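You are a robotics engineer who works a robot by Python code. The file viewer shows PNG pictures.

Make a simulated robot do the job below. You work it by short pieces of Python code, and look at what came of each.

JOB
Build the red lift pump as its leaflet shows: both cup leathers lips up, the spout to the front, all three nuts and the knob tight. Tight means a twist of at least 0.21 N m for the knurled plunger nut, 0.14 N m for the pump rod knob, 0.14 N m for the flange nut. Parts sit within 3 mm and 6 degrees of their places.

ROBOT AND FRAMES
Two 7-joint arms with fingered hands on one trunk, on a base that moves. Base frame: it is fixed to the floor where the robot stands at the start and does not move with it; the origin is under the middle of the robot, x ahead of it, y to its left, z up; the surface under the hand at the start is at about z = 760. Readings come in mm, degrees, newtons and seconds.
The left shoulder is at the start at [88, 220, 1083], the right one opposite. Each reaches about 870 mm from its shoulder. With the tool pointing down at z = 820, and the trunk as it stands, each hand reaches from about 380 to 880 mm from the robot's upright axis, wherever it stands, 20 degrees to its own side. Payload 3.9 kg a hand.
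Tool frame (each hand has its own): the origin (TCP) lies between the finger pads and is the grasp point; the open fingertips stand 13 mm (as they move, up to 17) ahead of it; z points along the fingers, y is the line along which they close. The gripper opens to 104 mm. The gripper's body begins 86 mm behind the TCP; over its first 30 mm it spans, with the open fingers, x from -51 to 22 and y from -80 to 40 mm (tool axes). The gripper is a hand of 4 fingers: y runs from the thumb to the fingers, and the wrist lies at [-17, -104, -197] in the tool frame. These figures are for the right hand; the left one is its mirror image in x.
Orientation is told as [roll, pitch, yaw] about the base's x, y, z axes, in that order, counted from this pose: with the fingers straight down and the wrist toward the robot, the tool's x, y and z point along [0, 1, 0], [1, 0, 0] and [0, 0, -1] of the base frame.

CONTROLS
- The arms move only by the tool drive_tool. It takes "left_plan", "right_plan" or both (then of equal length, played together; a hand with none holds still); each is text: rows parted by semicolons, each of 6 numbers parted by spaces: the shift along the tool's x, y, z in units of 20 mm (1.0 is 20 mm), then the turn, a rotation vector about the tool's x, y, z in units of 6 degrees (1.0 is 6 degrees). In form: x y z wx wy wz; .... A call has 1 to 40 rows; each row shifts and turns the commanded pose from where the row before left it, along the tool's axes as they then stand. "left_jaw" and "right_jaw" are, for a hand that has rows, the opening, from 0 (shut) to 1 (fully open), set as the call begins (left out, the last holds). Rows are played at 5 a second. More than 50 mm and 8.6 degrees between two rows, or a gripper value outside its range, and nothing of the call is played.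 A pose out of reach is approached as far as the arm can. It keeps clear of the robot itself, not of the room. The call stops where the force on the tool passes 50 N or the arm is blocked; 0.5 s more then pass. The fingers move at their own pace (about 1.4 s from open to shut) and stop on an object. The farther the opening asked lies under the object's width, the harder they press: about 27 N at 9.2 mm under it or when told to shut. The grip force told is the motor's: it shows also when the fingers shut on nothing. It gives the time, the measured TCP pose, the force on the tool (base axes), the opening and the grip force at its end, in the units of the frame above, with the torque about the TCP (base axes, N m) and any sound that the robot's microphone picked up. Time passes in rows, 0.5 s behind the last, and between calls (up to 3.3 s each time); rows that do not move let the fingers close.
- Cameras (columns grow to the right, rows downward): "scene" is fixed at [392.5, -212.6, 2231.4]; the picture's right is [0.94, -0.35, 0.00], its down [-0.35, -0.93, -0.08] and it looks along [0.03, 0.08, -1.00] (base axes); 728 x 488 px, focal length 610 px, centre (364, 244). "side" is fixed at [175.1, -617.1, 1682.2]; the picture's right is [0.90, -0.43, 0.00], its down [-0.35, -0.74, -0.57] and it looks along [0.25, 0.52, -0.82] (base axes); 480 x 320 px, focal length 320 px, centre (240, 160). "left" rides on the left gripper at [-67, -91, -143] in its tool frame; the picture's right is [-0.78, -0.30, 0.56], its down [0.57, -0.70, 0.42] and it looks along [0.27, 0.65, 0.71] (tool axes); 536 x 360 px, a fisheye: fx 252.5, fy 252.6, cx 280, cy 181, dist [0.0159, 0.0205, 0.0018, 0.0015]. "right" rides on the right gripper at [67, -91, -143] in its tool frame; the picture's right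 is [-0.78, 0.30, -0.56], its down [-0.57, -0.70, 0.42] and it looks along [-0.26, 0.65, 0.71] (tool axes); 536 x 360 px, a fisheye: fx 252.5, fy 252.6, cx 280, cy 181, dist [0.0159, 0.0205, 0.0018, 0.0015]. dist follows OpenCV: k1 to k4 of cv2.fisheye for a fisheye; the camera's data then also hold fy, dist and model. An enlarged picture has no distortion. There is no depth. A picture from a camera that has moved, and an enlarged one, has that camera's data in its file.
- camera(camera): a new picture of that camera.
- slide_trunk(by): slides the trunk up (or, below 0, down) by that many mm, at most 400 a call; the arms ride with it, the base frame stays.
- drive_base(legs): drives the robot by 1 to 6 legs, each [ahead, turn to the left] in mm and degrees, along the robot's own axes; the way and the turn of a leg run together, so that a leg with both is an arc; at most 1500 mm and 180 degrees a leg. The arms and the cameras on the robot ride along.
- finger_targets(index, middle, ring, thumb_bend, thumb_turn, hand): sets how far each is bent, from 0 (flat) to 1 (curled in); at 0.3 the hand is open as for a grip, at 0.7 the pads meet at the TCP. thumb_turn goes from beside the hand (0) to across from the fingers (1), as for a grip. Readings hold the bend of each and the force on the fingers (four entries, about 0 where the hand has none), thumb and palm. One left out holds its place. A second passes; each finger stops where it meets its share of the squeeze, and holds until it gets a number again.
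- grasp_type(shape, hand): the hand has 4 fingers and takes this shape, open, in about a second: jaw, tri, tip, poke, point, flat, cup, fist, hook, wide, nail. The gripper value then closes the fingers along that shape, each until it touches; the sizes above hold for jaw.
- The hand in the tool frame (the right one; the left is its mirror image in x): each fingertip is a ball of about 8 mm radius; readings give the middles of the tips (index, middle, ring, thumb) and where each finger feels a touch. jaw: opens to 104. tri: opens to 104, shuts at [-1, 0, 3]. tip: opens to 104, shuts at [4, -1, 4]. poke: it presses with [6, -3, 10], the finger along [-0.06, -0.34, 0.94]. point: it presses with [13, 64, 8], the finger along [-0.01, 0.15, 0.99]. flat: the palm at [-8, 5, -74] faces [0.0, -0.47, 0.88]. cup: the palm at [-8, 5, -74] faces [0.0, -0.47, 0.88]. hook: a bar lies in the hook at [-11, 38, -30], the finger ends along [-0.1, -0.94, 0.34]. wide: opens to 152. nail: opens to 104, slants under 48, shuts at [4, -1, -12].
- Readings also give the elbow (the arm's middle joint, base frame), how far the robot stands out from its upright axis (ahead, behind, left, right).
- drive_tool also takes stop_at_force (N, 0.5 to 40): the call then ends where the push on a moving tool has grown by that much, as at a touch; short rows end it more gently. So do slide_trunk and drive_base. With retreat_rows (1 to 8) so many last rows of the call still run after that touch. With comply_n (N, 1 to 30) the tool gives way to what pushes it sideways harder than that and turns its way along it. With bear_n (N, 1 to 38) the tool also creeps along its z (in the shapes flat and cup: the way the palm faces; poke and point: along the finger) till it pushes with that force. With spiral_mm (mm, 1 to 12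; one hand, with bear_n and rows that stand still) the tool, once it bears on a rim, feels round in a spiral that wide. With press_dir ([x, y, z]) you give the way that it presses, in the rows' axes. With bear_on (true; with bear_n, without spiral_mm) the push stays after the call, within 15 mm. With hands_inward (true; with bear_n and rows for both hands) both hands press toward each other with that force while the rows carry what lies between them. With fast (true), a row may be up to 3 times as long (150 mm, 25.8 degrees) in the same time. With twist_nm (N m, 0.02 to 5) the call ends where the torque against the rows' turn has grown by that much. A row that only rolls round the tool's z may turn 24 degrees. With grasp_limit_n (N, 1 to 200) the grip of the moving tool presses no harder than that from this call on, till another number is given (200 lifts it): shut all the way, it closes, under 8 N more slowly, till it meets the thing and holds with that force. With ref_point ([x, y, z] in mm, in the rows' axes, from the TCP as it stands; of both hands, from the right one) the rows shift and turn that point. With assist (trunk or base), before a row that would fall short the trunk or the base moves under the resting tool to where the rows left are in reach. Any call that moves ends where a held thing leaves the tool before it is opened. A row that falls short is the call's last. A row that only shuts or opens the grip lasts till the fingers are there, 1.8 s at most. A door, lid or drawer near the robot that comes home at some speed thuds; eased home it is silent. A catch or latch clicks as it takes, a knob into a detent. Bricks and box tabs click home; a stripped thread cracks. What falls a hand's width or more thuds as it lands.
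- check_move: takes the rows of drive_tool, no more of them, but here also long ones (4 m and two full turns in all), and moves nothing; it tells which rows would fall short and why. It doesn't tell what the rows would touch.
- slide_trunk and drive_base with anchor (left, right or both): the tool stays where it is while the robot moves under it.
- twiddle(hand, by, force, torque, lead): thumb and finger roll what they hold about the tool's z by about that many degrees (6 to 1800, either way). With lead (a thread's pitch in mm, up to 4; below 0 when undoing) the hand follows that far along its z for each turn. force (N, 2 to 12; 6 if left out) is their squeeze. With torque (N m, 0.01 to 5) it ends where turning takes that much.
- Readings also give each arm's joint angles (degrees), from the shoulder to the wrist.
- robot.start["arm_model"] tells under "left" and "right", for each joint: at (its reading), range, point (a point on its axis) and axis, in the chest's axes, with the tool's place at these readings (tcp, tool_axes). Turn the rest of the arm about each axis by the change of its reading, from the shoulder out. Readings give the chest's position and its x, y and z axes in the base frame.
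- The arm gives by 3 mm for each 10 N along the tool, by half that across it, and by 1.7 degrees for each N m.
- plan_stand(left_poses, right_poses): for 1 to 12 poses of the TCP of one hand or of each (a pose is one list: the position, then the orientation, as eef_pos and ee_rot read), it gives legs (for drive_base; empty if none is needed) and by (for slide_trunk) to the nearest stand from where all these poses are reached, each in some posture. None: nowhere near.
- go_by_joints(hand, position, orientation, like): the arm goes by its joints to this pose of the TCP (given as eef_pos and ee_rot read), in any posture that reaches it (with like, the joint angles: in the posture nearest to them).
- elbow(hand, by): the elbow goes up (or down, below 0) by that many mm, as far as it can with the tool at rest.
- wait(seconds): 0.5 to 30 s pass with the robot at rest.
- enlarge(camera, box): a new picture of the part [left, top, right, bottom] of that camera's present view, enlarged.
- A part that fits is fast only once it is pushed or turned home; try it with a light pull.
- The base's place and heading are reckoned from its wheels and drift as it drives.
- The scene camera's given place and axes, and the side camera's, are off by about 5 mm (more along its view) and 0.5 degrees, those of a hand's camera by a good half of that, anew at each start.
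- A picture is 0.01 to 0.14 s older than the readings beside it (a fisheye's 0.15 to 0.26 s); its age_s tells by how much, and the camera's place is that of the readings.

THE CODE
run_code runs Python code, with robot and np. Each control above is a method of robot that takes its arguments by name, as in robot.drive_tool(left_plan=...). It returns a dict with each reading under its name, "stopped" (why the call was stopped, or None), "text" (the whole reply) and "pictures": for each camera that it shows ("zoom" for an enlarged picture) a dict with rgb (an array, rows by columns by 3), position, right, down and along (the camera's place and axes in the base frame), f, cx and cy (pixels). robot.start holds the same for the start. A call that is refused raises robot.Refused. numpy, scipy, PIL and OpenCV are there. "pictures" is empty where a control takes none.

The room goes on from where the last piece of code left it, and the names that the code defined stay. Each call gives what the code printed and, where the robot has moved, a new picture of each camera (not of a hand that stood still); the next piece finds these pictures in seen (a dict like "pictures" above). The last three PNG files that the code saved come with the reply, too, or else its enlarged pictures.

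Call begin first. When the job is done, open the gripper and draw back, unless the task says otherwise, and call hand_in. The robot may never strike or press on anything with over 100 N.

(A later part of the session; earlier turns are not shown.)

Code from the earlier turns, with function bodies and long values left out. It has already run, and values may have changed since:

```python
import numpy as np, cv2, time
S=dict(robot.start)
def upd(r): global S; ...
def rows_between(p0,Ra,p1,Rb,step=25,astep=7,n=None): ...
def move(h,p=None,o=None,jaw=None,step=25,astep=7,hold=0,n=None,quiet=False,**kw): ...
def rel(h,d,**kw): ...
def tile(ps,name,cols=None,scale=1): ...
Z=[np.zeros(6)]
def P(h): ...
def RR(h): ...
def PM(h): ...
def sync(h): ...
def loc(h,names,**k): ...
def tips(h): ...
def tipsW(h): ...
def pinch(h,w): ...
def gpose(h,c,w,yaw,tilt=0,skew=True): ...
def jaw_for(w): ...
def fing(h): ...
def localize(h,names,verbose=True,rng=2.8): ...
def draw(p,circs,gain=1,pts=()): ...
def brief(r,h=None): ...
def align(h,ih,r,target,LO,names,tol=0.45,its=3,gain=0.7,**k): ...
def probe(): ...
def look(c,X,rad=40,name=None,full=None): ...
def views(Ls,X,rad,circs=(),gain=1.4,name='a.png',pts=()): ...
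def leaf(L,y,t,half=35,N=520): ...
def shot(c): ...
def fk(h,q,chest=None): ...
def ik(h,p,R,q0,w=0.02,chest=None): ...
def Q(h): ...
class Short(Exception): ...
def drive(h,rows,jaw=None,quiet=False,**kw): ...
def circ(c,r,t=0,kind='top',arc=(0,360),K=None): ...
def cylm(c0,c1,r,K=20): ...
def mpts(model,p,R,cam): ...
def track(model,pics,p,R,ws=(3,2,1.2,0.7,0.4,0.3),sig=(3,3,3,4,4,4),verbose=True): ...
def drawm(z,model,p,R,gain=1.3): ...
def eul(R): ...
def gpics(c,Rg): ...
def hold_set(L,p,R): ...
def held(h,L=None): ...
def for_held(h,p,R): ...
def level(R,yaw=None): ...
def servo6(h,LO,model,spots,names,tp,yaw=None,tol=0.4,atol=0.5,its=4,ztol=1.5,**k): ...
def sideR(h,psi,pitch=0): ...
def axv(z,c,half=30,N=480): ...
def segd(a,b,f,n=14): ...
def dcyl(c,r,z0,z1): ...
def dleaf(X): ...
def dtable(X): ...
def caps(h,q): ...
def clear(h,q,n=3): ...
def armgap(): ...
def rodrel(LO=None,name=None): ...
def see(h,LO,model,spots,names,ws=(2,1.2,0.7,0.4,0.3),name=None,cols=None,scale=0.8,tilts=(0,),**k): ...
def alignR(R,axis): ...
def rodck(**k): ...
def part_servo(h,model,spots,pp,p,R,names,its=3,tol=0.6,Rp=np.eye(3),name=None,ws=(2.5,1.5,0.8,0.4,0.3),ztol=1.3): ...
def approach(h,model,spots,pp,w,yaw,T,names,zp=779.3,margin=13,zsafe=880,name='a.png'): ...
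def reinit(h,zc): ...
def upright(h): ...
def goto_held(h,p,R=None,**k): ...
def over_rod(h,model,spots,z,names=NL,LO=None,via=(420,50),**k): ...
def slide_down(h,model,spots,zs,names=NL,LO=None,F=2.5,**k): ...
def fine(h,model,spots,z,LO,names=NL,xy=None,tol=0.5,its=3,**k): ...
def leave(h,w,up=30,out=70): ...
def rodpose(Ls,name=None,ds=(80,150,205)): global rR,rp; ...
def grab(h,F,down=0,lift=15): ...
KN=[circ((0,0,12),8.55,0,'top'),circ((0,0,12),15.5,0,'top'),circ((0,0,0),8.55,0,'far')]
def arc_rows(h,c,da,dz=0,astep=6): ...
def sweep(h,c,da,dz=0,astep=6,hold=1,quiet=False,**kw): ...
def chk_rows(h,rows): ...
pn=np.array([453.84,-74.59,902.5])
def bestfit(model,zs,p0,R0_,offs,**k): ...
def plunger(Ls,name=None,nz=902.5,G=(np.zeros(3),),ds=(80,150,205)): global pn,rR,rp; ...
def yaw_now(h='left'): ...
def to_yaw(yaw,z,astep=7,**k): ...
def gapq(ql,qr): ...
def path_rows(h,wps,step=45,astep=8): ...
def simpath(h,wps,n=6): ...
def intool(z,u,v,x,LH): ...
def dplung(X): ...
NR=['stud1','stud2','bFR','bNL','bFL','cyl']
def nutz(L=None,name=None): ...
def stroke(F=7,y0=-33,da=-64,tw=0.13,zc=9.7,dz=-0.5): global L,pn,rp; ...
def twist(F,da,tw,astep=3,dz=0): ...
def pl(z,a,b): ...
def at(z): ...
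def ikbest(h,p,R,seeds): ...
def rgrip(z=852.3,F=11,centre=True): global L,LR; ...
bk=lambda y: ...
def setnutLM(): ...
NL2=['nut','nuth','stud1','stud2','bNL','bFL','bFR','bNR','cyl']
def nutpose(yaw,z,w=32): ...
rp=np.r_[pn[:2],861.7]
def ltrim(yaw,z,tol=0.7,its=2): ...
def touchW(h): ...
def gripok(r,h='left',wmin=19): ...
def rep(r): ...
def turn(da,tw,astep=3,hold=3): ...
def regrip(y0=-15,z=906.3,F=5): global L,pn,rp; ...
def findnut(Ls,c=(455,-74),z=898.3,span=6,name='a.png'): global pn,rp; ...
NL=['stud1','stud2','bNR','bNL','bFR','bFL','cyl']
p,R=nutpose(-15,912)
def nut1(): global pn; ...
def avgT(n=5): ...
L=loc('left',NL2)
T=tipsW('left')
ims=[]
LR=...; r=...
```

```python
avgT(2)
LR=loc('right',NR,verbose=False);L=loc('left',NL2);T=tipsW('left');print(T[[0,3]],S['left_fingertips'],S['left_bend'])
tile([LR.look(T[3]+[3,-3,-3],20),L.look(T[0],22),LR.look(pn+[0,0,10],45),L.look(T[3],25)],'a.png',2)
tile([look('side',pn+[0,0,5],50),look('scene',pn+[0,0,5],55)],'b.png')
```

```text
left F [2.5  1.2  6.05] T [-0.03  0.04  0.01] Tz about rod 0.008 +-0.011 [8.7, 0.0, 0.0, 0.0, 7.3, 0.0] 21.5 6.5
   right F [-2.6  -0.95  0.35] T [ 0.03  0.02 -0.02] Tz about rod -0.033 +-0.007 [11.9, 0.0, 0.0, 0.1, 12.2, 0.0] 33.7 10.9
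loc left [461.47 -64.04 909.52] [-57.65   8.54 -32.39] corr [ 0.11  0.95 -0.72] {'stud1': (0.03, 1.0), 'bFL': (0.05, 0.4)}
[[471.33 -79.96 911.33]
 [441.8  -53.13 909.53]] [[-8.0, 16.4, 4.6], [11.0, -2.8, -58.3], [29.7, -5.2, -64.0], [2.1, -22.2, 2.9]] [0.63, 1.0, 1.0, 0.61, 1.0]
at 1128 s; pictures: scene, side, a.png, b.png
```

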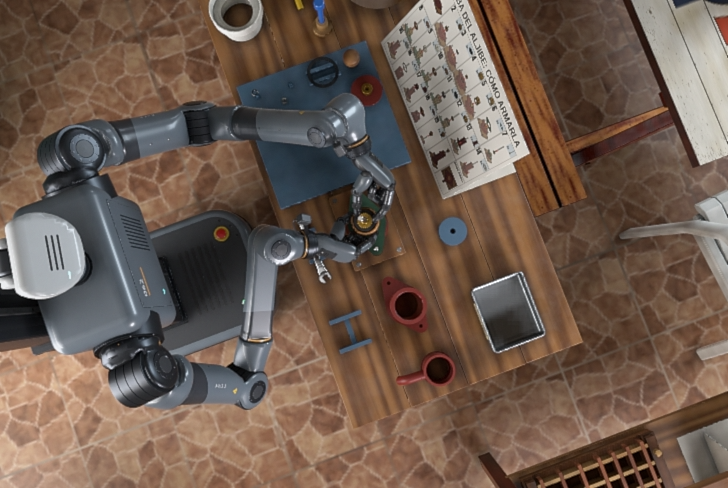

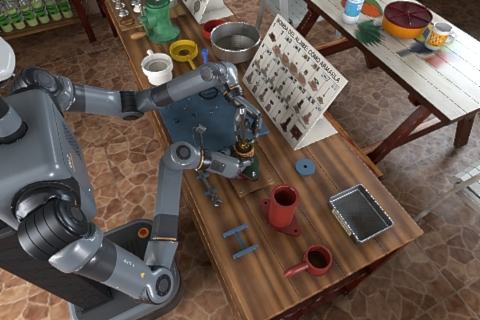

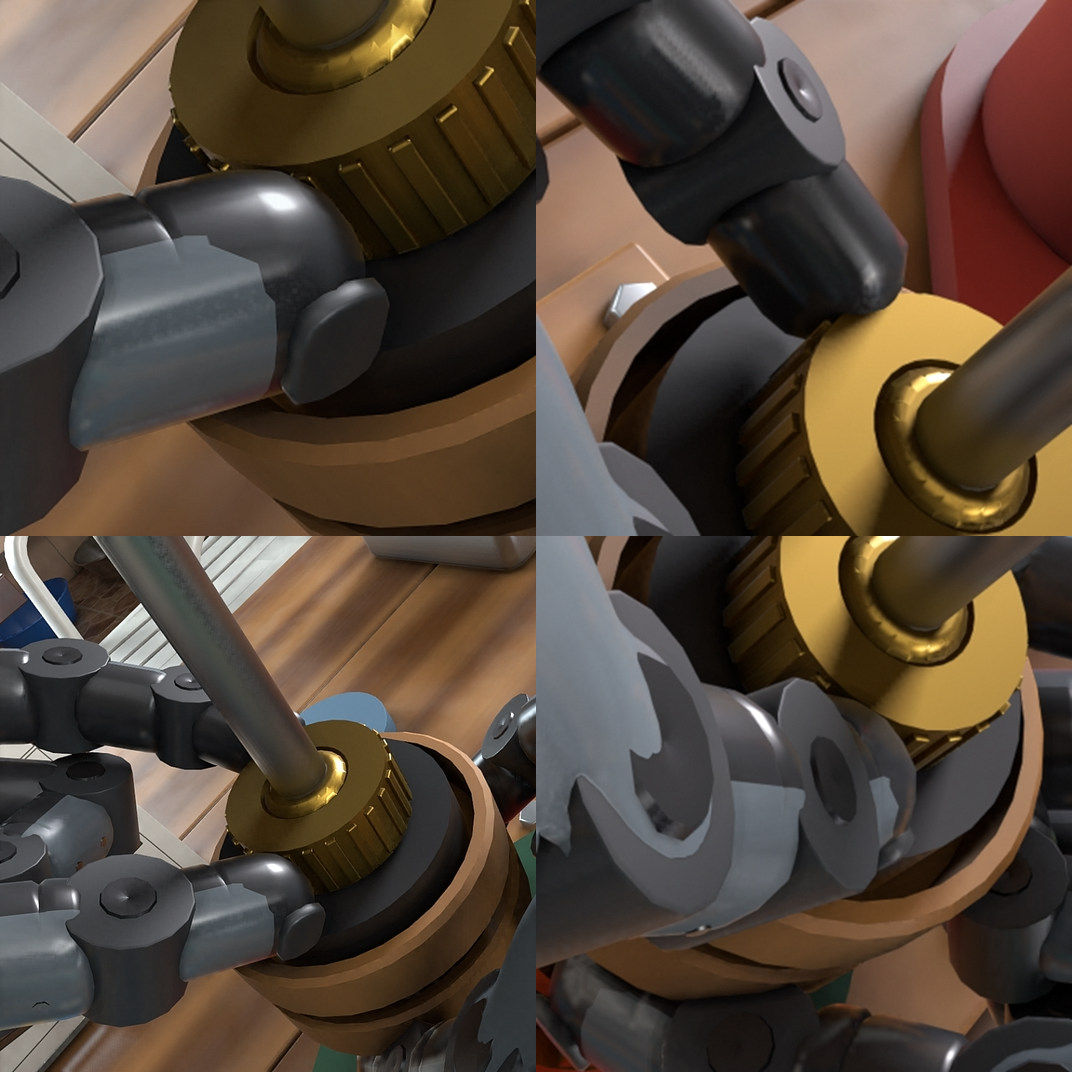

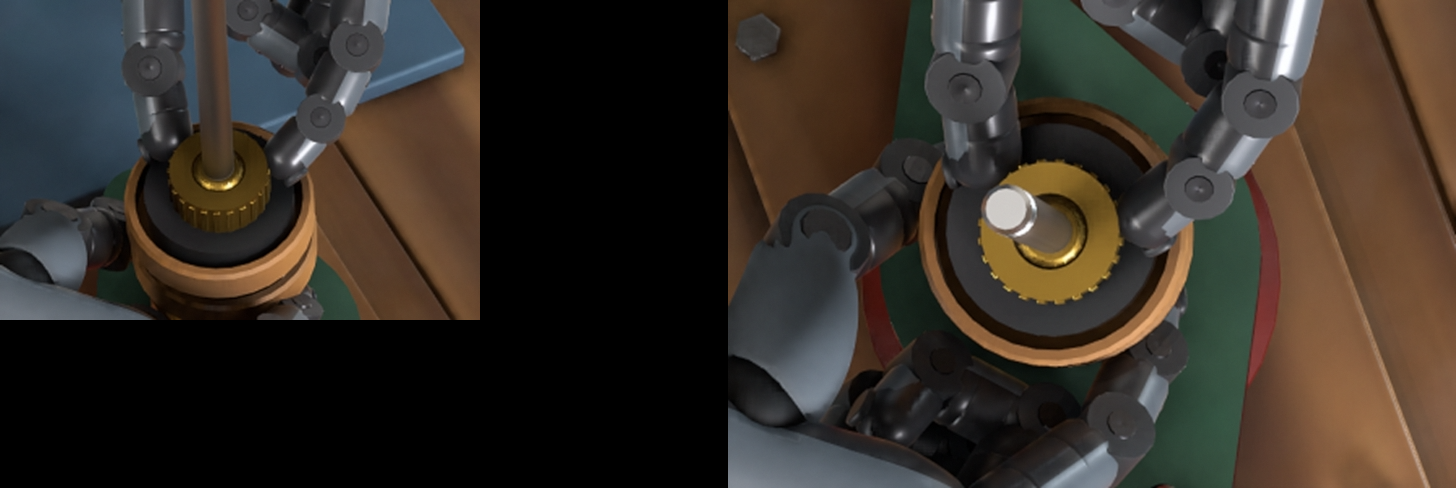

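```python
sync('left');sync('right')
r=drive('left',rows_between(P('left'),RR('left'),P('left')+[0,0,4],RR('left'),n=3)+Z,jaw=jaw_for(50),stop_at_force=15)
r=rel('left',[0,0,8],step=2,quiet=True,stop_at_force=4)
r=drive('right',Z*2,jaw=jaw_for(60),stop_at_force=12)
LR=loc('right',NR,verbose=False);L=loc('left',NL,verbose=False)
findnut([LR,L],(455,-73),span=3,name=None)
TL=26
p,R=nutpose(-40,918);move('left',p,R,step=3,astep=3,hold=2,stop_at_force=3);print(armgap(),Q('left'))
rgrip(z=851.8)
for i in range(6):
    r=rel('right',[0,0,-1.2],step=0.6,hold=4,quiet=True);print(PM('right'),r['right_contact_force'],r['right_finger forces'],r['right_gripper_width'],touchW('right'))
    if r['right_contact_force'][2]>7: break
LR=loc('right',NR);L=loc('left',NL,verbose=False);findnut([LR,L],pn[:2],span=3);print(touchW('right'))
```

```text
L pos [457.6 -68.3 909.2] rot [-57.4   9.  -32.5] F [1.  0.6 0.1] T [0.   0.01 0.  ] w 49.6 gf 0.0 t 1129.3
  extra {'stops so far': '1, the hardest at 61 N'}
R pos [452.3 -76.4 850. ] rot [ 57.9   6.7 -65.6] F [ 0.13 -0.08  0.18] T [-0.01  0.01  0.01] w 61.1 gf 0.0 t 1132.0
  extra {'stops so far': '1, the hardest at 61 N'}
  nut [455.85 -72.26 898.78] lean [-0.56  0.75] 141
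L pos [458.3 -69.  918.7] rot [-25.9   3.8 -29.1] F [ 0.55 -0.34  0.22] T [-0.03  0.03  0.01] w 50.0 gf 0.1 t 1135.3
  extra {'stops so far': '1, the hardest at 61 N'}
[(50, 'neck', 'cam'), (53, 'cam', 'cam')] [ 50.1  20.8 -31.1  99.8  54.5 -82.7  39.5]
  rgrip err [0.85 2.15 0.23] ['stud1', 'bFR', 'bFL']
  rgrip err [0.09 0.8  0.49] ['stud1', 'bFR', 'bFL']
  rgrip err [-0.45 -0.14 -0.13] ['stud1', 'bFR', 'bFL']
R pos [453.8 -74.6 850.4] rot [ 57.5   7.1 -66.2] F [ 0.69 -0.27 -0.15] T [ 0.02 -0.01 -0.02] w 42.2 gf 10.6 t 1141.9
   touch [[8.5, 21.1, 4.0], None, None, [0.9, -25.1, 1.2]] ff [10.4, 0.0, 0.0, 0.0, 9.7]
  extra {'stops so far': '1, the hardest at 61 N'}
R pos [450.7 -75.  849.8] rot [ 57.5   7.3 -66.2] F [1.28 2.23 0.86] T [-0.01 -0.01 -0.01] w 41.8 gf 11.8 t 1143.5
   touch [[6.7, 21.7, 3.8], None, None, [0.8, -26.7, 1.7]] ff [10.1, 0.0, 0.1, 0.0, 11.3]
  extra {'stops so far': '1, the hardest at 61 N'}
  rod [454.96 -72.65 861.7 ] lean [-0.43  0.12] top [ 453.34  -72.21 1078.49] inl 200
  nut [454.11 -72.43 898.77] lean [0.22 0.15] inl 184
[453.41 -71.43 851.4 ]
[450.7 -75.1 849.8] [1.4, 2.9, 1.3] [10.0, 0.1, 0.0, 0.0, 11.4, 0.0] 41.8 [[465.3, -92.9, 851.3], [440.7, -50.6, 852.0]]
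[450.5 -75.  849.5] [1.8, 0.1, 3.1] [10.8, 0.0, 0.0, 0.1, 10.1, 0.0] 41.8 [[466.7, -92.0, 850.0], [442.0, -51.1, 851.0]]
[451.9 -74.9 849.2] [1.6, 1.6, 4.4] [10.3, 0.1, 0.0, 0.0, 11.0, 0.0] 41.8 [[467.0, -92.0, 849.6], [441.8, -50.9, 850.6]]
[452.  -74.8 849. ] [0.6, 0.7, 5.5] [10.6, 0.0, 0.1, 0.0, 10.7, 0.1] 41.8 [[466.8, -91.8, 849.9], [443.2, -50.8, 849.8]]
[451.4 -76.  848.9] [1.2, 0.4, 7.5] [10.5, 0.0, 0.0, 0.0, 10.6, 0.0] 41.8 [[466.9, -92.4, 848.5], [443.8, -50.8, 850.2]]
loc right [450.06 -76.57 847.82] [ 58.17   7.19 -65.95] corr [-0.7  -1.42  0.05] {'stud1': (0.1, 0.9), 'stud2': (0.11, 0.9), 'bFR': (0.13, 0.6), 'bFL': (0.09, 0.7), 'cyl': (0.18, 0.5)}
  nut [453.99 -72.39 898.57] lean [ 0.46 -0.09] 179
[[466.4, -93.1, 849.9], [442.5, -52.2, 850.6]]
at 1152 s; pictures: scene, right, left, side, a.png
```

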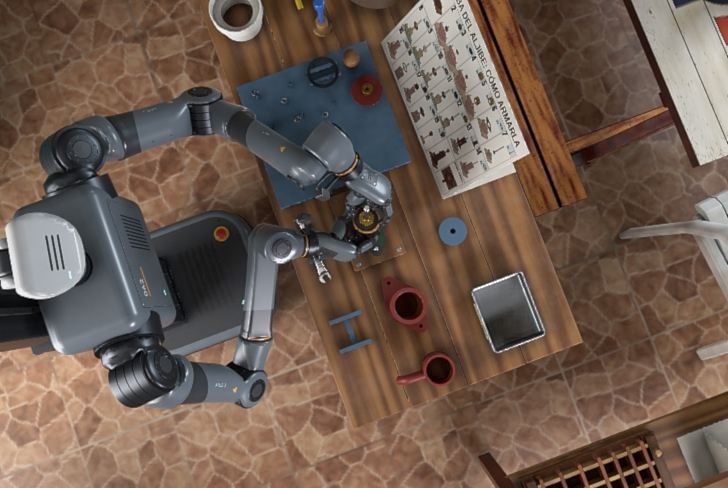

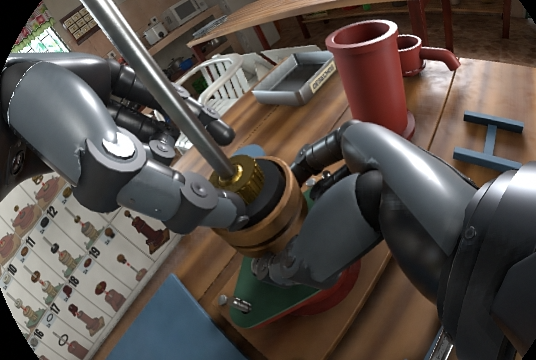

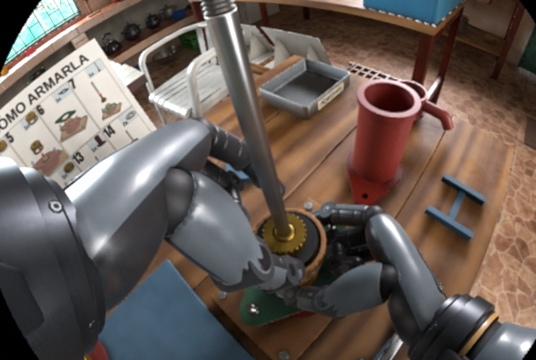

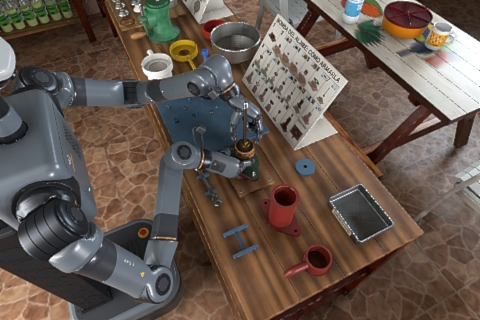

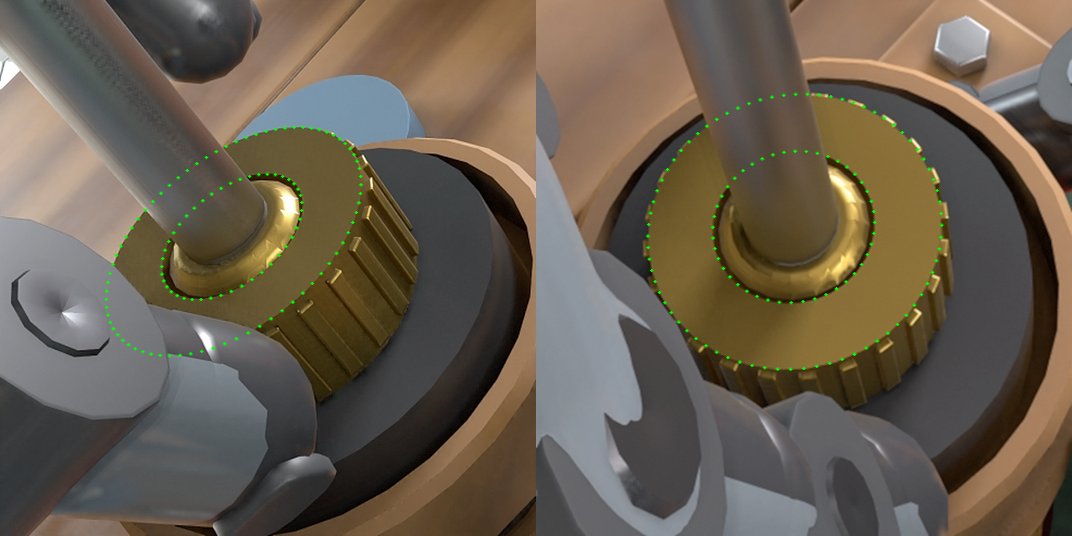

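```python
r=to_yaw(-33,912,astep=3,quiet=True,stop_at_force=3,hold=1)
drive('left',Z,jaw=jaw_for(42),quiet=True,stop_at_force=5)
L=ltrim(-33,906.6,its=3)
r=drive('left',Z*3,jaw=0.0,grasp_limit_n=5,quiet=True,stop_at_force=10);rep(r);print(tips('left')[[0,3]].tolist())
ims=[LR.look(pn+[0,0,6],30)]
if gripok(r):
  for i in range(4):
    r=sweep('left',rp,-15,astep=2.5,hold=2,twist_nm=0.12,quiet=True);rep(r);print('    ',tips('left')[[0,3]].tolist(),PM('left'))
    upd(robot.wait(seconds=0.5));ims.append(LR.look(pn+[0,0,6],30))
    if r['stopped'] or not gripok(r,wmin=17) or r['left_torque'][2]>0.11 or np.linalg.norm(r['left_contact_force'])>5: break
tile(ims,'a.png',3,0.8)
```

```text
trim [ 0.    0.19 -0.5 ] ['nut', 'nuth', 'stud1', 'bNL', 'bFR']
  T [-0.19  0.    0.07] F [ 2.   1.2 10.8] ff 0.0 0.0 w 23.6 | R Tz 0.0 F [1.1, 0.2, 6.3] 10.5 yaw -32.8 [[466.2, -80.3, 910.4], [442.1, -62.6, 910.5]] None
[[-7.2, 17.8, 3.7], [0.9, -18.8, 2.9]]
at 1158 s; pictures: scene, left, side, a.png
```

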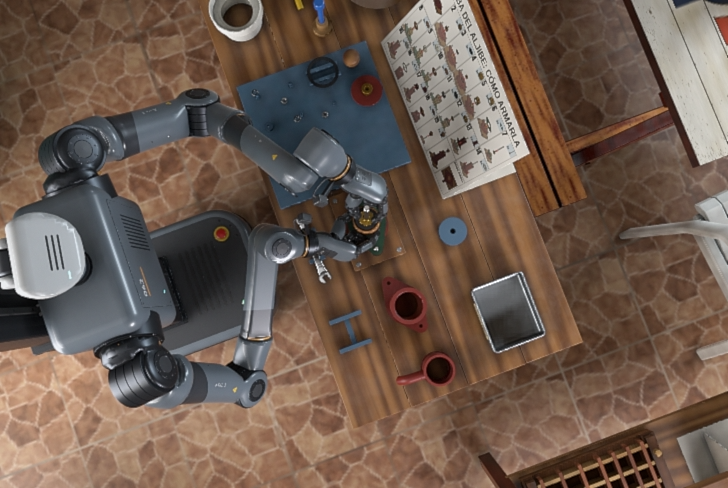

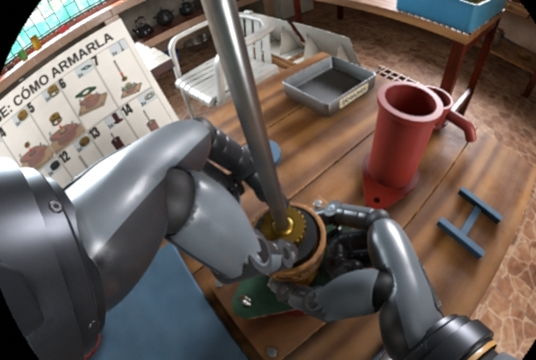

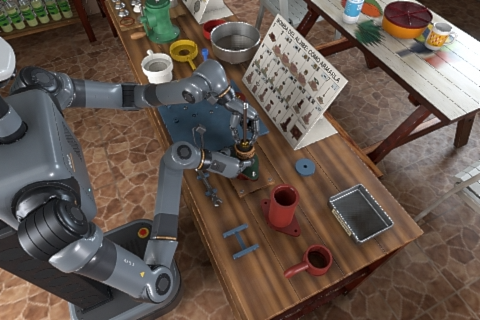

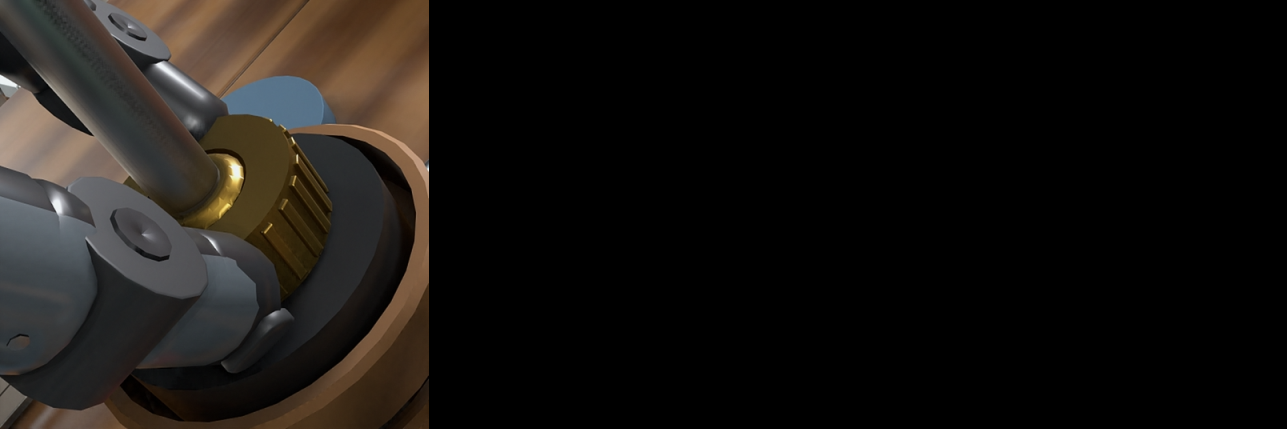

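```python
sync('left')
r=rel('left',[0,0,2],step=1,hold=2);fing('left')
r=drive('left',rows_between(P('left'),RR('left'),P('left')+[0,0,4],RR('left'),n=2)+Z,jaw=jaw_for(50),stop_at_force=15);brief(r,'right')
for T in (68,72,76):
    q=np.array([29.3,13.7,-13.3,109.2,50.5,-76.2,56.4]);o=[]
    for y in (0,-15,-30,-45,-60):
        p,R=gpose('left',[454,-72.4,906.5],32,y,T);q,e=ik('left',p,R,q);o.append((y,round(e),gapq(q,Q('right'))[0],clear('left',q,1)[0]))
    print(T,o)
    p,R=gpose('left',[rp[0],rp[1],906.5],32,-15,T)
    for k,v in dict(mDIP=[11,0,-33],mPIP=[11,30,-30],rDIP=[31,-5,-38],rPIP=[34,30,-34],tIP=[0,-30,-15],iDIP=[-9,29,-7]).items():
        X=p+R@np.array(v);print('   ',k,'r %.1f z %.1f'%(np.hypot(*(X[:2]-rp[:2])),X[2]),'az %.0f'%np.degrees(np.arctan2(X[1]-rp[1],X[0]-rp[0])),'cup %.1f'%(dplung(X)['cup']))
LR=loc('right',NR,verbose=False);L=loc('left',NL,verbose=False);findnut([LR,L],pn[:2],span=3)
```

```text
L pos [456.  -68.6 911.9] rot [-26.    3.8 -21.5] F [ 1.41 -0.07  1.6 ] T [ 0.   -0.01 -0.02] w 22.4 gf 5.1 t 1159.1
   touch [[-8.3, 15.2, 4.4], None, None, [0.1, -14.4, 2.2]] ff [4.3, 0.0, 0.0, 0.1, 2.4]
  extra {'stops so far': '1, the hardest at 61 N'}
  tips [[-7.2, 17.8, 3.7], [10.2, -3.5, -54.6], [0.0, -17.6, 2.1]] ff [4.3, 0.0, 0.0, 0.1, 2.4, 0.0] {'left_touch': [[-8.3, 15.2, 4.4], None, None, [0.1, -14.4, 2.2]]}
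L pos [455.2 -67.6 915.4] rot [-25.9   3.7 -21.6] F [ 0.2 -0.5 -0.7] T [ 0.01 -0.04  0.02] w 43.7 gf 0.1 t 1160.2
  extra {'stops so far': '1, the hardest at 61 N'}
R pos [451.5 -75.9 847.9] rot [ 58.    7.1 -66.2] F [0.1 0.2 6. ] T [ 0.01 -0.04  0.03] w 41.3 gf 10.9 t 1160.2
   touch [[8.5, 20.1, 4.9], None, None, [-0.1, -26.5, 3.4]] ff [10.3, 0.0, 0.0, 0.0, 10.4]
  extra {'stops so far': '1, the hardest at 61 N'}
68 [(0, 0, 35, (42, 'palm', 'pump')), (-15, 0, 62, (42, 'palm', 'pump')), (-30, 0, 89, (42, 'palm', 'pump')), (-45, 0, 113, (41, 'palm', 'pump')), (-60, 0, 115, (41, 'palm', 'pump'))]
    mDIP r 39.9 z 905.9 az 80 cup 15.2
    mPIP r 47.7 z 899.5 az 42 cup 18.2
    rDIP r 52.6 z 890.4 az 89 cup 22.2
    rPIP r 56.2 z 880.0 az 53 cup 25.8
    tIP r 34.1 z 914.4 az 137 cup 20.8
    iDIP r 31.8 z 909.2 az 6 cup 15.3
72 [(0, 0, 41, (35, 'palm', 'pump')), (-15, 0, 68, (35, 'palm', 'pump')), (-30, 0, 94, (35, 'palm', 'pump')), (-45, 0, 116, (35, 'palm', 'pump')), (-60, 0, 115, (35, 'palm', 'pump'))]
    mDIP r 39.8 z 903.1 az 80 cup 13.0
    mPIP r 47.2 z 896.7 az 42 cup 17.1
    rDIP r 51.4 z 886.9 az 89 cup 21.0
    rPIP r 54.4 z 876.5 az 52 cup 24.0
    tIP r 34.3 z 913.3 az 136 cup 19.7
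    iDIP r 31.9 z 908.4 az 6 cup 14.5
76 [(0, 0, 41, (29, 'palm', 'pump')), (-15, 0, 72, (29, 'palm', 'pump')), (-30, 0, 99, (29, 'palm', 'pump')), (-45, 0, 115, (29, 'palm', 'pump')), (-60, 0, 114, (29, 'palm', 'pump'))]
    mDIP r 39.4 z 900.3 az 80 cup 11.0
    mPIP r 46.6 z 894.0 az 41 cup 16.2
    rDIP r 50.0 z 883.5 az 89 cup 19.6
    rPIP r 52.4 z 873.0 az 51 cup 22.0
    tIP r 34.5 z 912.1 az 135 cup 18.6
    iDIP r 31.9 z 907.6 az 6 cup 13.7
  nut [454.05 -72.31 898.39] lean [0.36 0.36] 151
at 1161 s; pictures: scene, left, side, a.png
```

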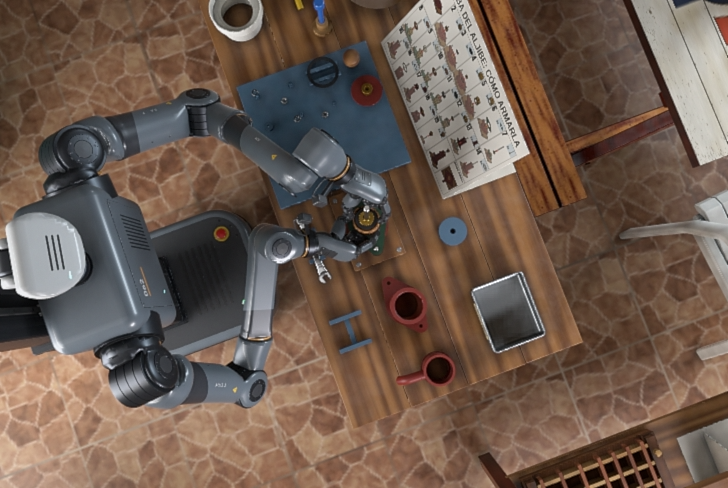

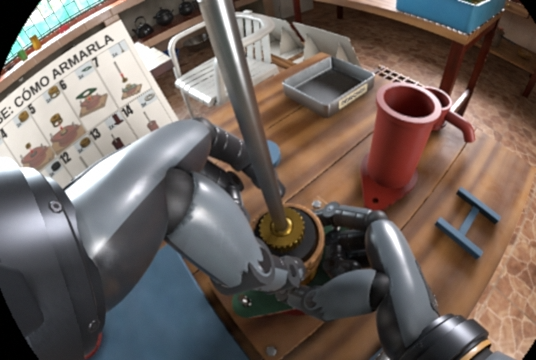

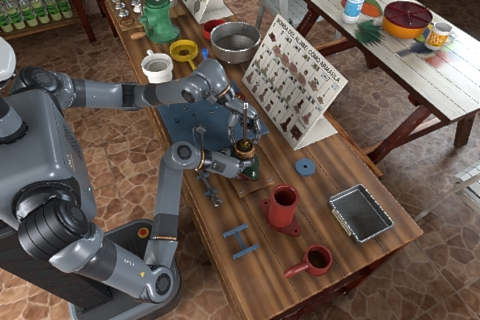

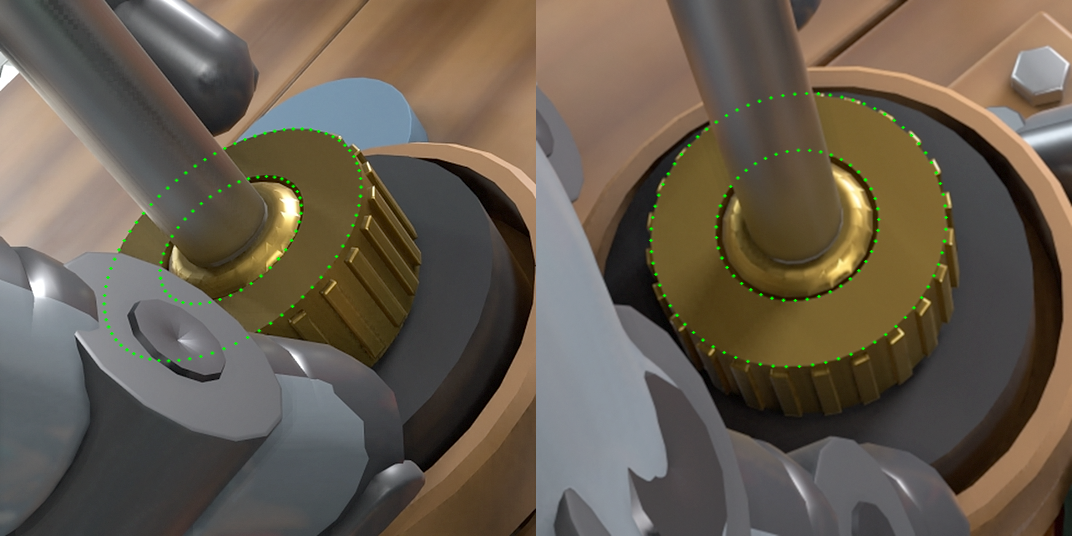

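```python
TL=71;DEEP=1.2
def nutpose(yaw,z,w=32): 
    c=np.r_[rp[:2],z]-bk(yaw)*DEEP;return gpose('left',c,w,yaw,TL)
p,R=nutpose(-20,922)
move('left',p+bk(-20)*12,R,step=3,astep=3,hold=1,stop_at_force=3,quiet=True,jaw=jaw_for(44))
p,R=nutpose(-3,912)
move('left',p+bk(-3)*6,R,step=3,astep=3,hold=1,stop_at_force=3);print(Q('left'),armgap(),clear('left',Q('left')))
L=ltrim(-3,909,its=1)
L=ltrim(-3,906.8,its=3);print(S['left_finger forces'],S['left_contact_force'])
r=drive('left',Z*3,jaw=0.0,grasp_limit_n=5,quiet=True,stop_at_force=10);rep(r);print(tips('left')[[0,3]].tolist())
upd(robot.wait(seconds=0.5))
tile([LR.look(pn+[0,0,6],40),look('scene',pn+[0,0,5],55),look('side',pn+[0,0,5],50)],'a.png',3,0.8)
```

```text
L pos [454.4 -63.1 910.5] rot [-70.6  10.3   2.1] F [ 0.3 -0.7 -0.5] T [ 0.   -0.01 -0.01] w 44.4 gf 0.1 t 1166.0
  extra {'stops so far': '1, the hardest at 61 N'}
[ 19.8  12.1 -24.2 114.7  36.9 -57.9  75.1] [(45, 'neck', 'cam'), (53, 'neck', 'neck')] [(45, 'palm', 'pump'), (58, 'palm', 'rod'), (81, 'neck', 'pump')]
  trim [ 0.42 -0.85 -0.14] ['nut', 'nuth', 'stud1']
  trim [-0.47 -0.39 -0.33] ['nut', 'nuth', 'stud1', 'bNL', 'bFR']
[0.1, 0.0, 0.0, 0.0, 0.0, 0.1] [-0.8, 1.3, -0.6]
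  T [0.02 0.05 0.  ] F [ 1.  -0.9  0.1] ff 5.2 3.8 w 25.2 | R Tz 0.06 F [0.1, 0.3, 5.6] 11.6 yaw -3.4 [[469.8, -73.4, 907.2], [438.6, -72.1, 907.1]] None
[[-8.3, 19.0, 3.9], [-0.1, -22.0, 3.8]]
at 1174 s; pictures: scene, left, side, a.png
```

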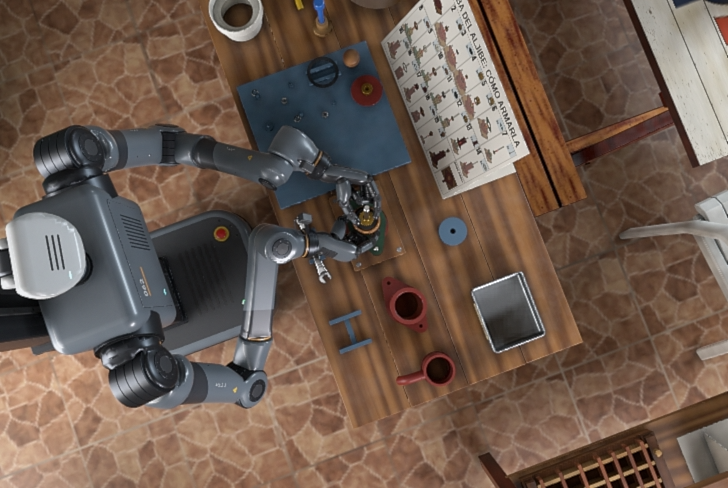

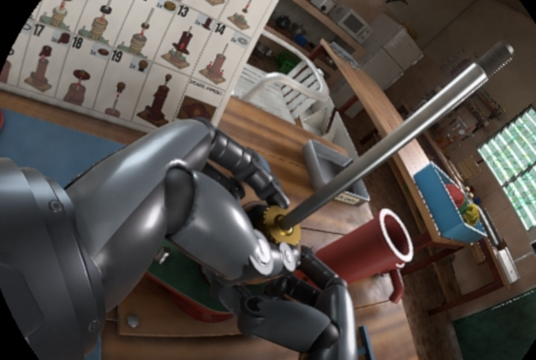

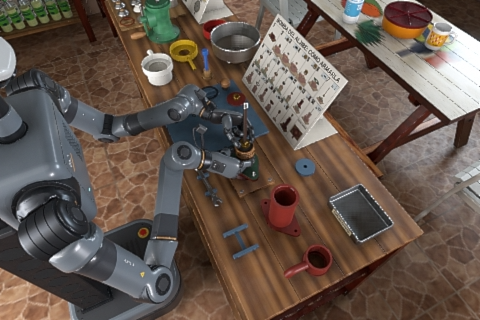

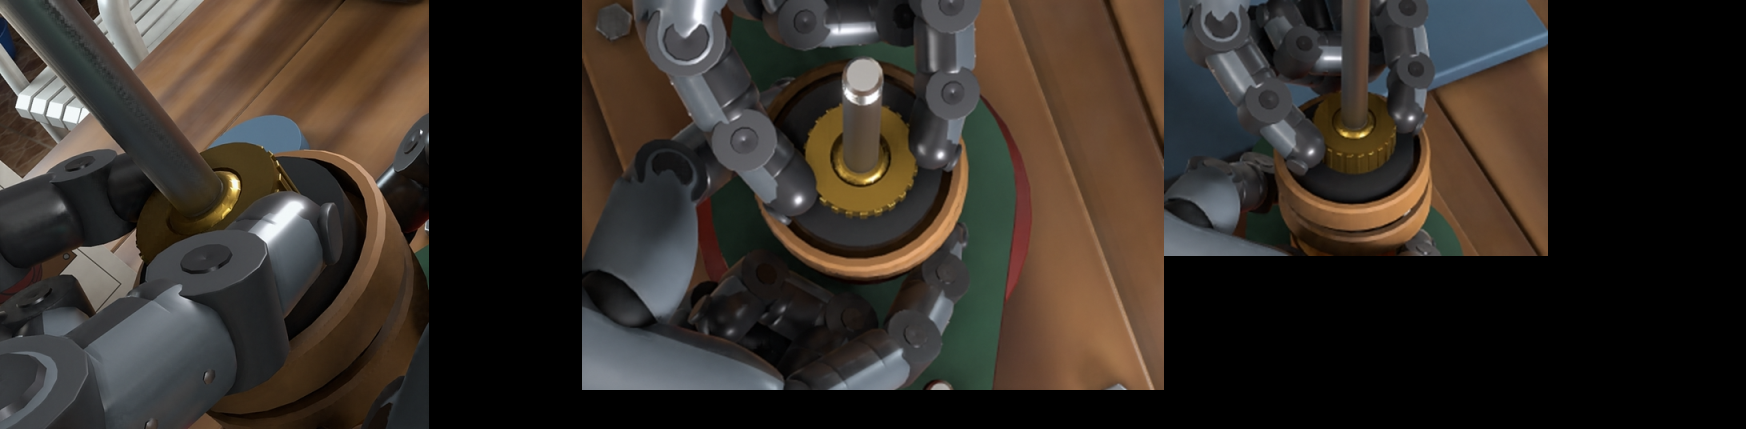

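```python
def turns(n=4,da=-14,tw=0.12,pics=True):
    ims=[]
    for i in range(n):
        r=sweep('left',rp,da,astep=2.4,hold=2,twist_nm=tw,quiet=True);rep(r)
        if pics: upd(robot.wait(seconds=0.5));ims.append(look('scene',pn+[0,0,5],50))
        if r['stopped'] or not gripok(r,wmin=17) or r['left_torque'][2]>tw-0.01 or np.linalg.norm(r['left_contact_force'])>5.5: r['bad']=True;break
    if pics: tile(ims,'a.png',2,0.8)
    return r
r=turns()
```

```text
T [-0.01 -0.02  0.05] F [0.7 0.1 1.9] ff 5.5 4.5 w 24.7 | R Tz -0.03 F [1.7, 0.2, 6.0] 11.8 yaw -17.2 [[469.0, -77.3, 907.5], [440.4, -68.2, 907.4]] None
  T [-0.03  0.01  0.05] F [ 0.9 -1.4  0.1] ff 5.2 4.5 w 24.8 | R Tz 0.01 F [1.6, -1.4, 5.2] 11.6 yaw -31.1 [[465.5, -81.4, 907.3], [441.2, -65.6, 907.0]] None
  T [ 0.02 -0.01  0.04] F [ 0.8 -0.7 -0.6] ff 6.0 4.6 w 25.6 | R Tz -0.09 F [0.7, 0.5, 5.2] 10.4 yaw -45.0 [[463.6, -85.4, 907.2], [443.5, -62.1, 907.2]] None
  T [-0.02 -0.02  0.09] F [-0.6 -1.6  0.3] ff 5.8 4.9 w 25.9 | R Tz -0.1 F [0.1, 0.1, 6.1] 10.7 yaw -59.1 [[460.6, -86.7, 908.5], [446.2, -60.0, 908.6]] None
at 1185 s; pictures: scene, left, side, a.png
```

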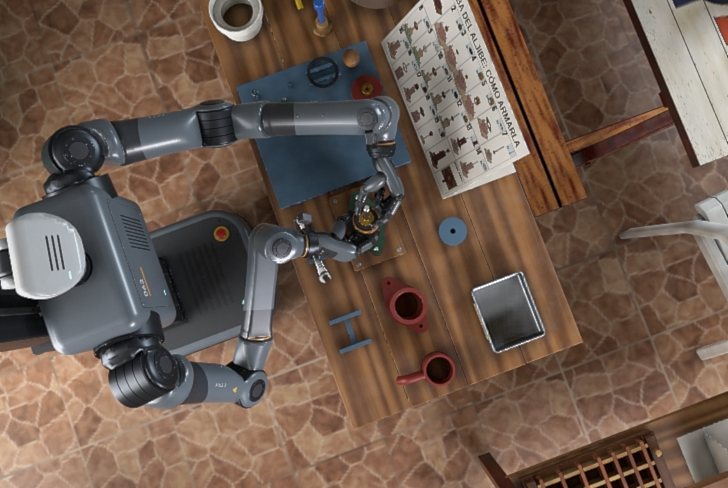

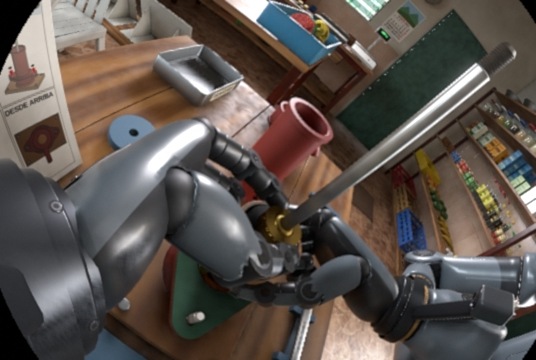

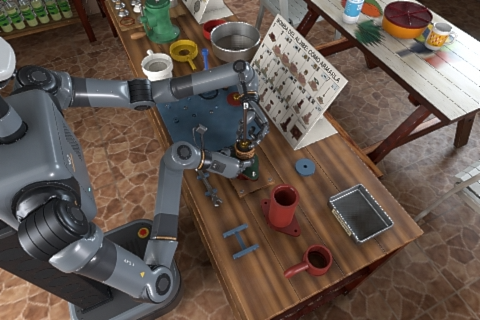

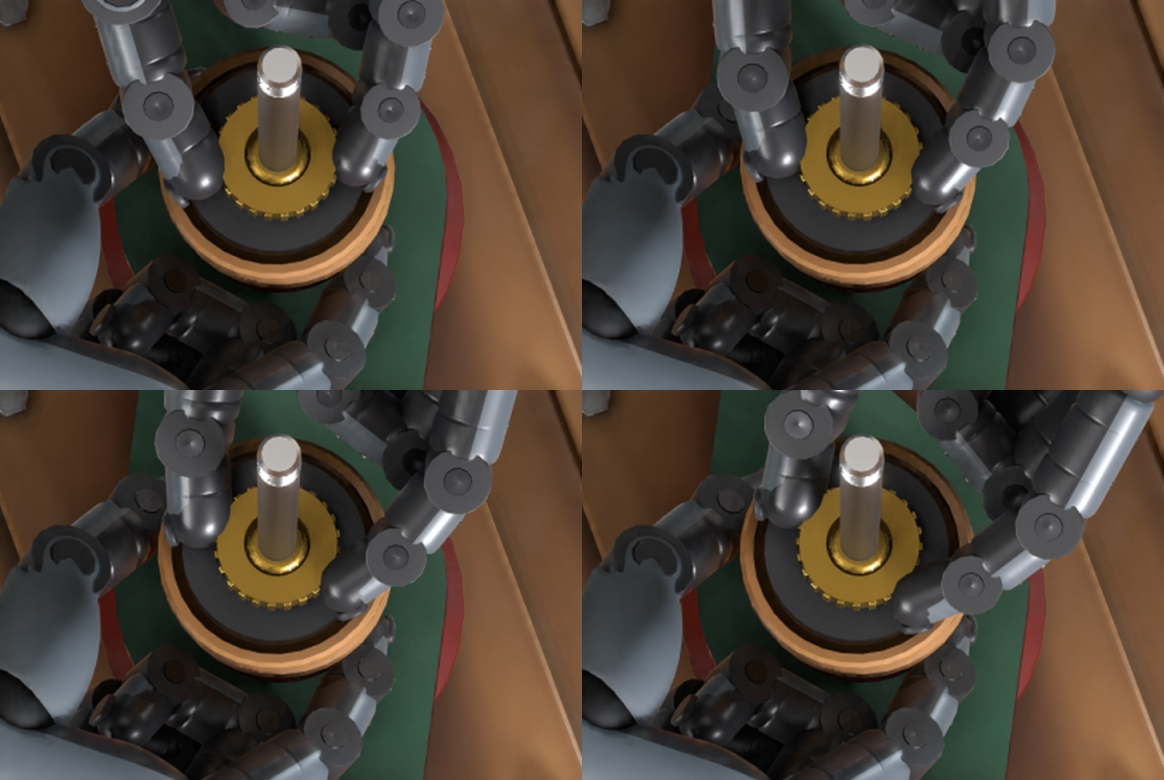

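```python
avgT(6)
def regrip(y0=-3,z=906.6,F=6):
    global L,LR
    r=drive('left',Z*1,jaw=jaw_for(43),quiet=True,stop_at_force=10)
    if r['stopped']: return r
    print('open:');avgT(5)
    LR=loc('right',NR,verbose=False);Lw=loc('left',NL,verbose=False)
    findnut([LR,Lw] if len(Lw.n)>1 else [LR],pn[:2],z=pn[2],span=0,name='b.png')
    r=to_yaw(y0,z+1.5,astep=3,quiet=True,hold=1,stop_at_force=3)
    if r['stopped']: return r
    L=ltrim(y0,z,tol=0.7,its=3)
    print('zero:');avgT(6)
    r=drive('left',Z*3,jaw=0.0,grasp_limit_n=min(F,6),quiet=True,stop_at_force=10);rep(r)
    if F>6 and gripok(r): r=drive('left',Z*5,jaw=0.0,grasp_limit_n=F,quiet=True,stop_at_force=10);rep(r)
    return r
r=regrip(F=7.5);print(tips('left')[[0,3]].tolist())
upd(robot.wait(seconds=0.5));tile([look('scene',pn+[0,0,5],50)],'a.png')
```

```text
left F [-0.25 -1.17  0.07] T [-0.01 -0.01  0.07] Tz about rod 0.063 +-0.005 [5.6, 0.0, 0.0, 0.0, 4.7, 0.0] 25.3 5.0
   right F [0.13 0.45 5.28] T [ 0.01 -0.02 -0.08] Tz about rod -0.082 +-0.006 [10.6, 0.0, 0.0, 0.0, 10.7, 0.1] 39.0 11.0
open:
   left F [0.16 0.3  0.06] T [0.   0.01 0.02] Tz about rod 0.019 +-0.009 [0.0, 0.0, 0.0, 0.0, 0.0, 0.0] 42.6 0.1
   right F [0.6  0.24 5.3 ] T [ 0.04 -0.02  0.01] Tz about rod 0.016 +-0.006 [11.2, 0.0, 0.0, 0.1, 10.9, 0.0] 41.3 10.8
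  nut [453.44 -72.12 898.69] lean [ 0.43 -0.12] 145
  trim [0.14 0.11 0.23] ['nut', 'nuth', 'stud1', 'bNL', 'bFR']
zero:
   left F [ 0.03 -0.02  0.1 ] T [ 0.   -0.   -0.01] Tz about rod -0.008 +-0.011 [0.0, 0.0, 0.0, 0.0, 0.0, 0.0] 42.7 0.0
   right F [0.77 0.3  4.95] T [ 0.04 -0.01  0.  ] Tz about rod 0.002 +-0.009 [11.0, 0.0, 0.1, 0.1, 10.9, 0.0] 41.2 10.5
  T [ 0.06  0.02 -0.03] F [ 2.4 -2.3  1.1] ff 5.2 2.5 w 21.6 | R Tz 0.04 F [-0.6, 1.9, 4.6] 10.5 yaw -3.1 [[468.0, -74.9, 907.3], [438.2, -70.7, 906.9]] None
  T [ 0.02 -0.02 -0.03] F [ 2.5 -2.8  1.3] ff 7.7 5.1 w 16.7 | R Tz 0.0 F [0.3, 0.9, 4.2] 10.3 yaw -3.0 [[469.0, -74.5, 908.1], [438.1, -72.7, 907.1]] None
[[-7.8, 15.4, 3.6], [0.9, -18.3, 2.6]]
at 1206 s; pictures: scene, left, side, b.png, a.png
```

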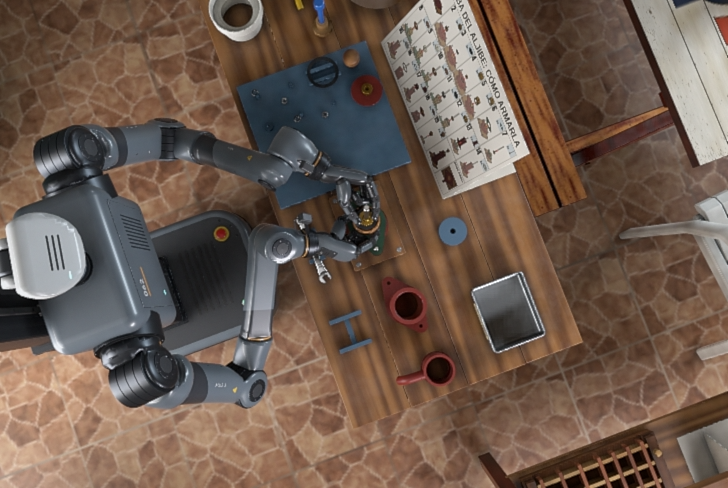

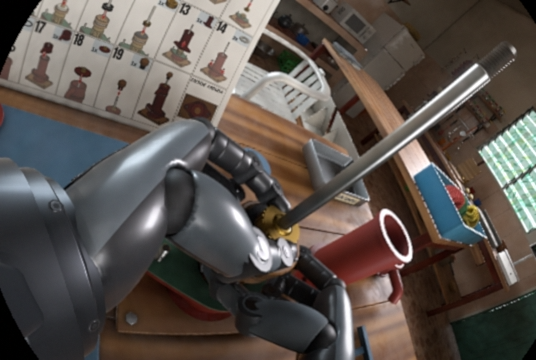

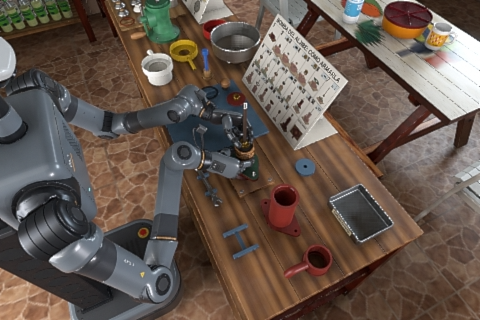

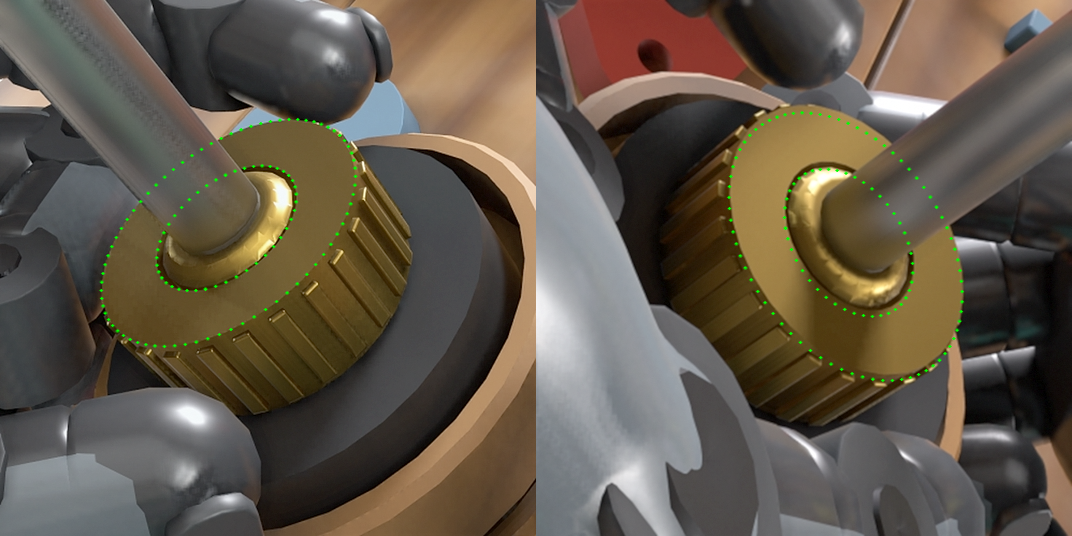

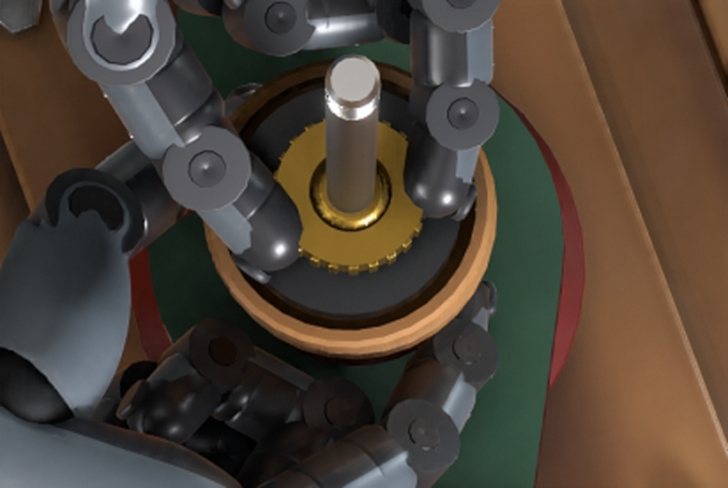

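```python
def neutral(F=6,its=3,tol=1.3):
    for i in range(its):
        Fv=np.array(S['left_contact_force']);y=yaw_now();fb=Fv@bk(y);u=np.array([np.cos(np.radians(y)),np.sin(np.radians(y)),0]);fu=Fv@u
        print('  back force %.1f, along pinch %.1f, up %.1f'%(fb,fu,Fv[2]))
        if abs(fb)<tol and abs(fu)<2*tol and Fv[2]<2: break
        drive('left',Z*1,jaw=jaw_for(40),quiet=True,stop_at_force=10)
        d=bk(y)*np.clip(-fb*0.6,-2,2)+u*np.clip(fu*0.35,-1.2,1.2)
        rel('left',d*2.5,step=1.5,quiet=True);rel('left',-d*1.5,step=1.5,quiet=True,hold=1)
        r=drive('left',Z*3,jaw=0.0,grasp_limit_n=F,quiet=True,stop_at_force=10);rep(r)
neutral();print(tips('left')[[0,3]].tolist())
upd(robot.wait(seconds=0.5));tile([look('scene',pn+[0,0,5],50)],'a.png')
```

```text
back force -0.3, along pinch 1.8, up 2.0
L pos [454.1 -69.9 905.8] rot [-71.   10.8   2.4] F [ 1.49 -1.07  3.3 ] T [ 0.    0.05 -0.01] w 37.9 gf 0.0 t 1206.4
  STOPPED: stopped in row 1 (left hand): the force on the tool changed by as much as was asked; the commanded pose now li
  extra {'stops so far': '1, the hardest at 61 N'}
  T [0.   0.02 0.04] F [-0.2 -1.2  0.7] ff 5.8 6.1 w 24.1 | R Tz -0.02 F [0.3, 1.5, 1.8] 10.4 yaw -2.9 [[468.1, -74.9, 909.1], [439.7, -72.0, 911.1]] None
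  back force -1.2, along pinch -0.1, up 0.7
[[-8.5, 18.0, 4.0], [0.2, -22.4, 2.3]]
at 1210 s; pictures: scene, left, side, a.png
```

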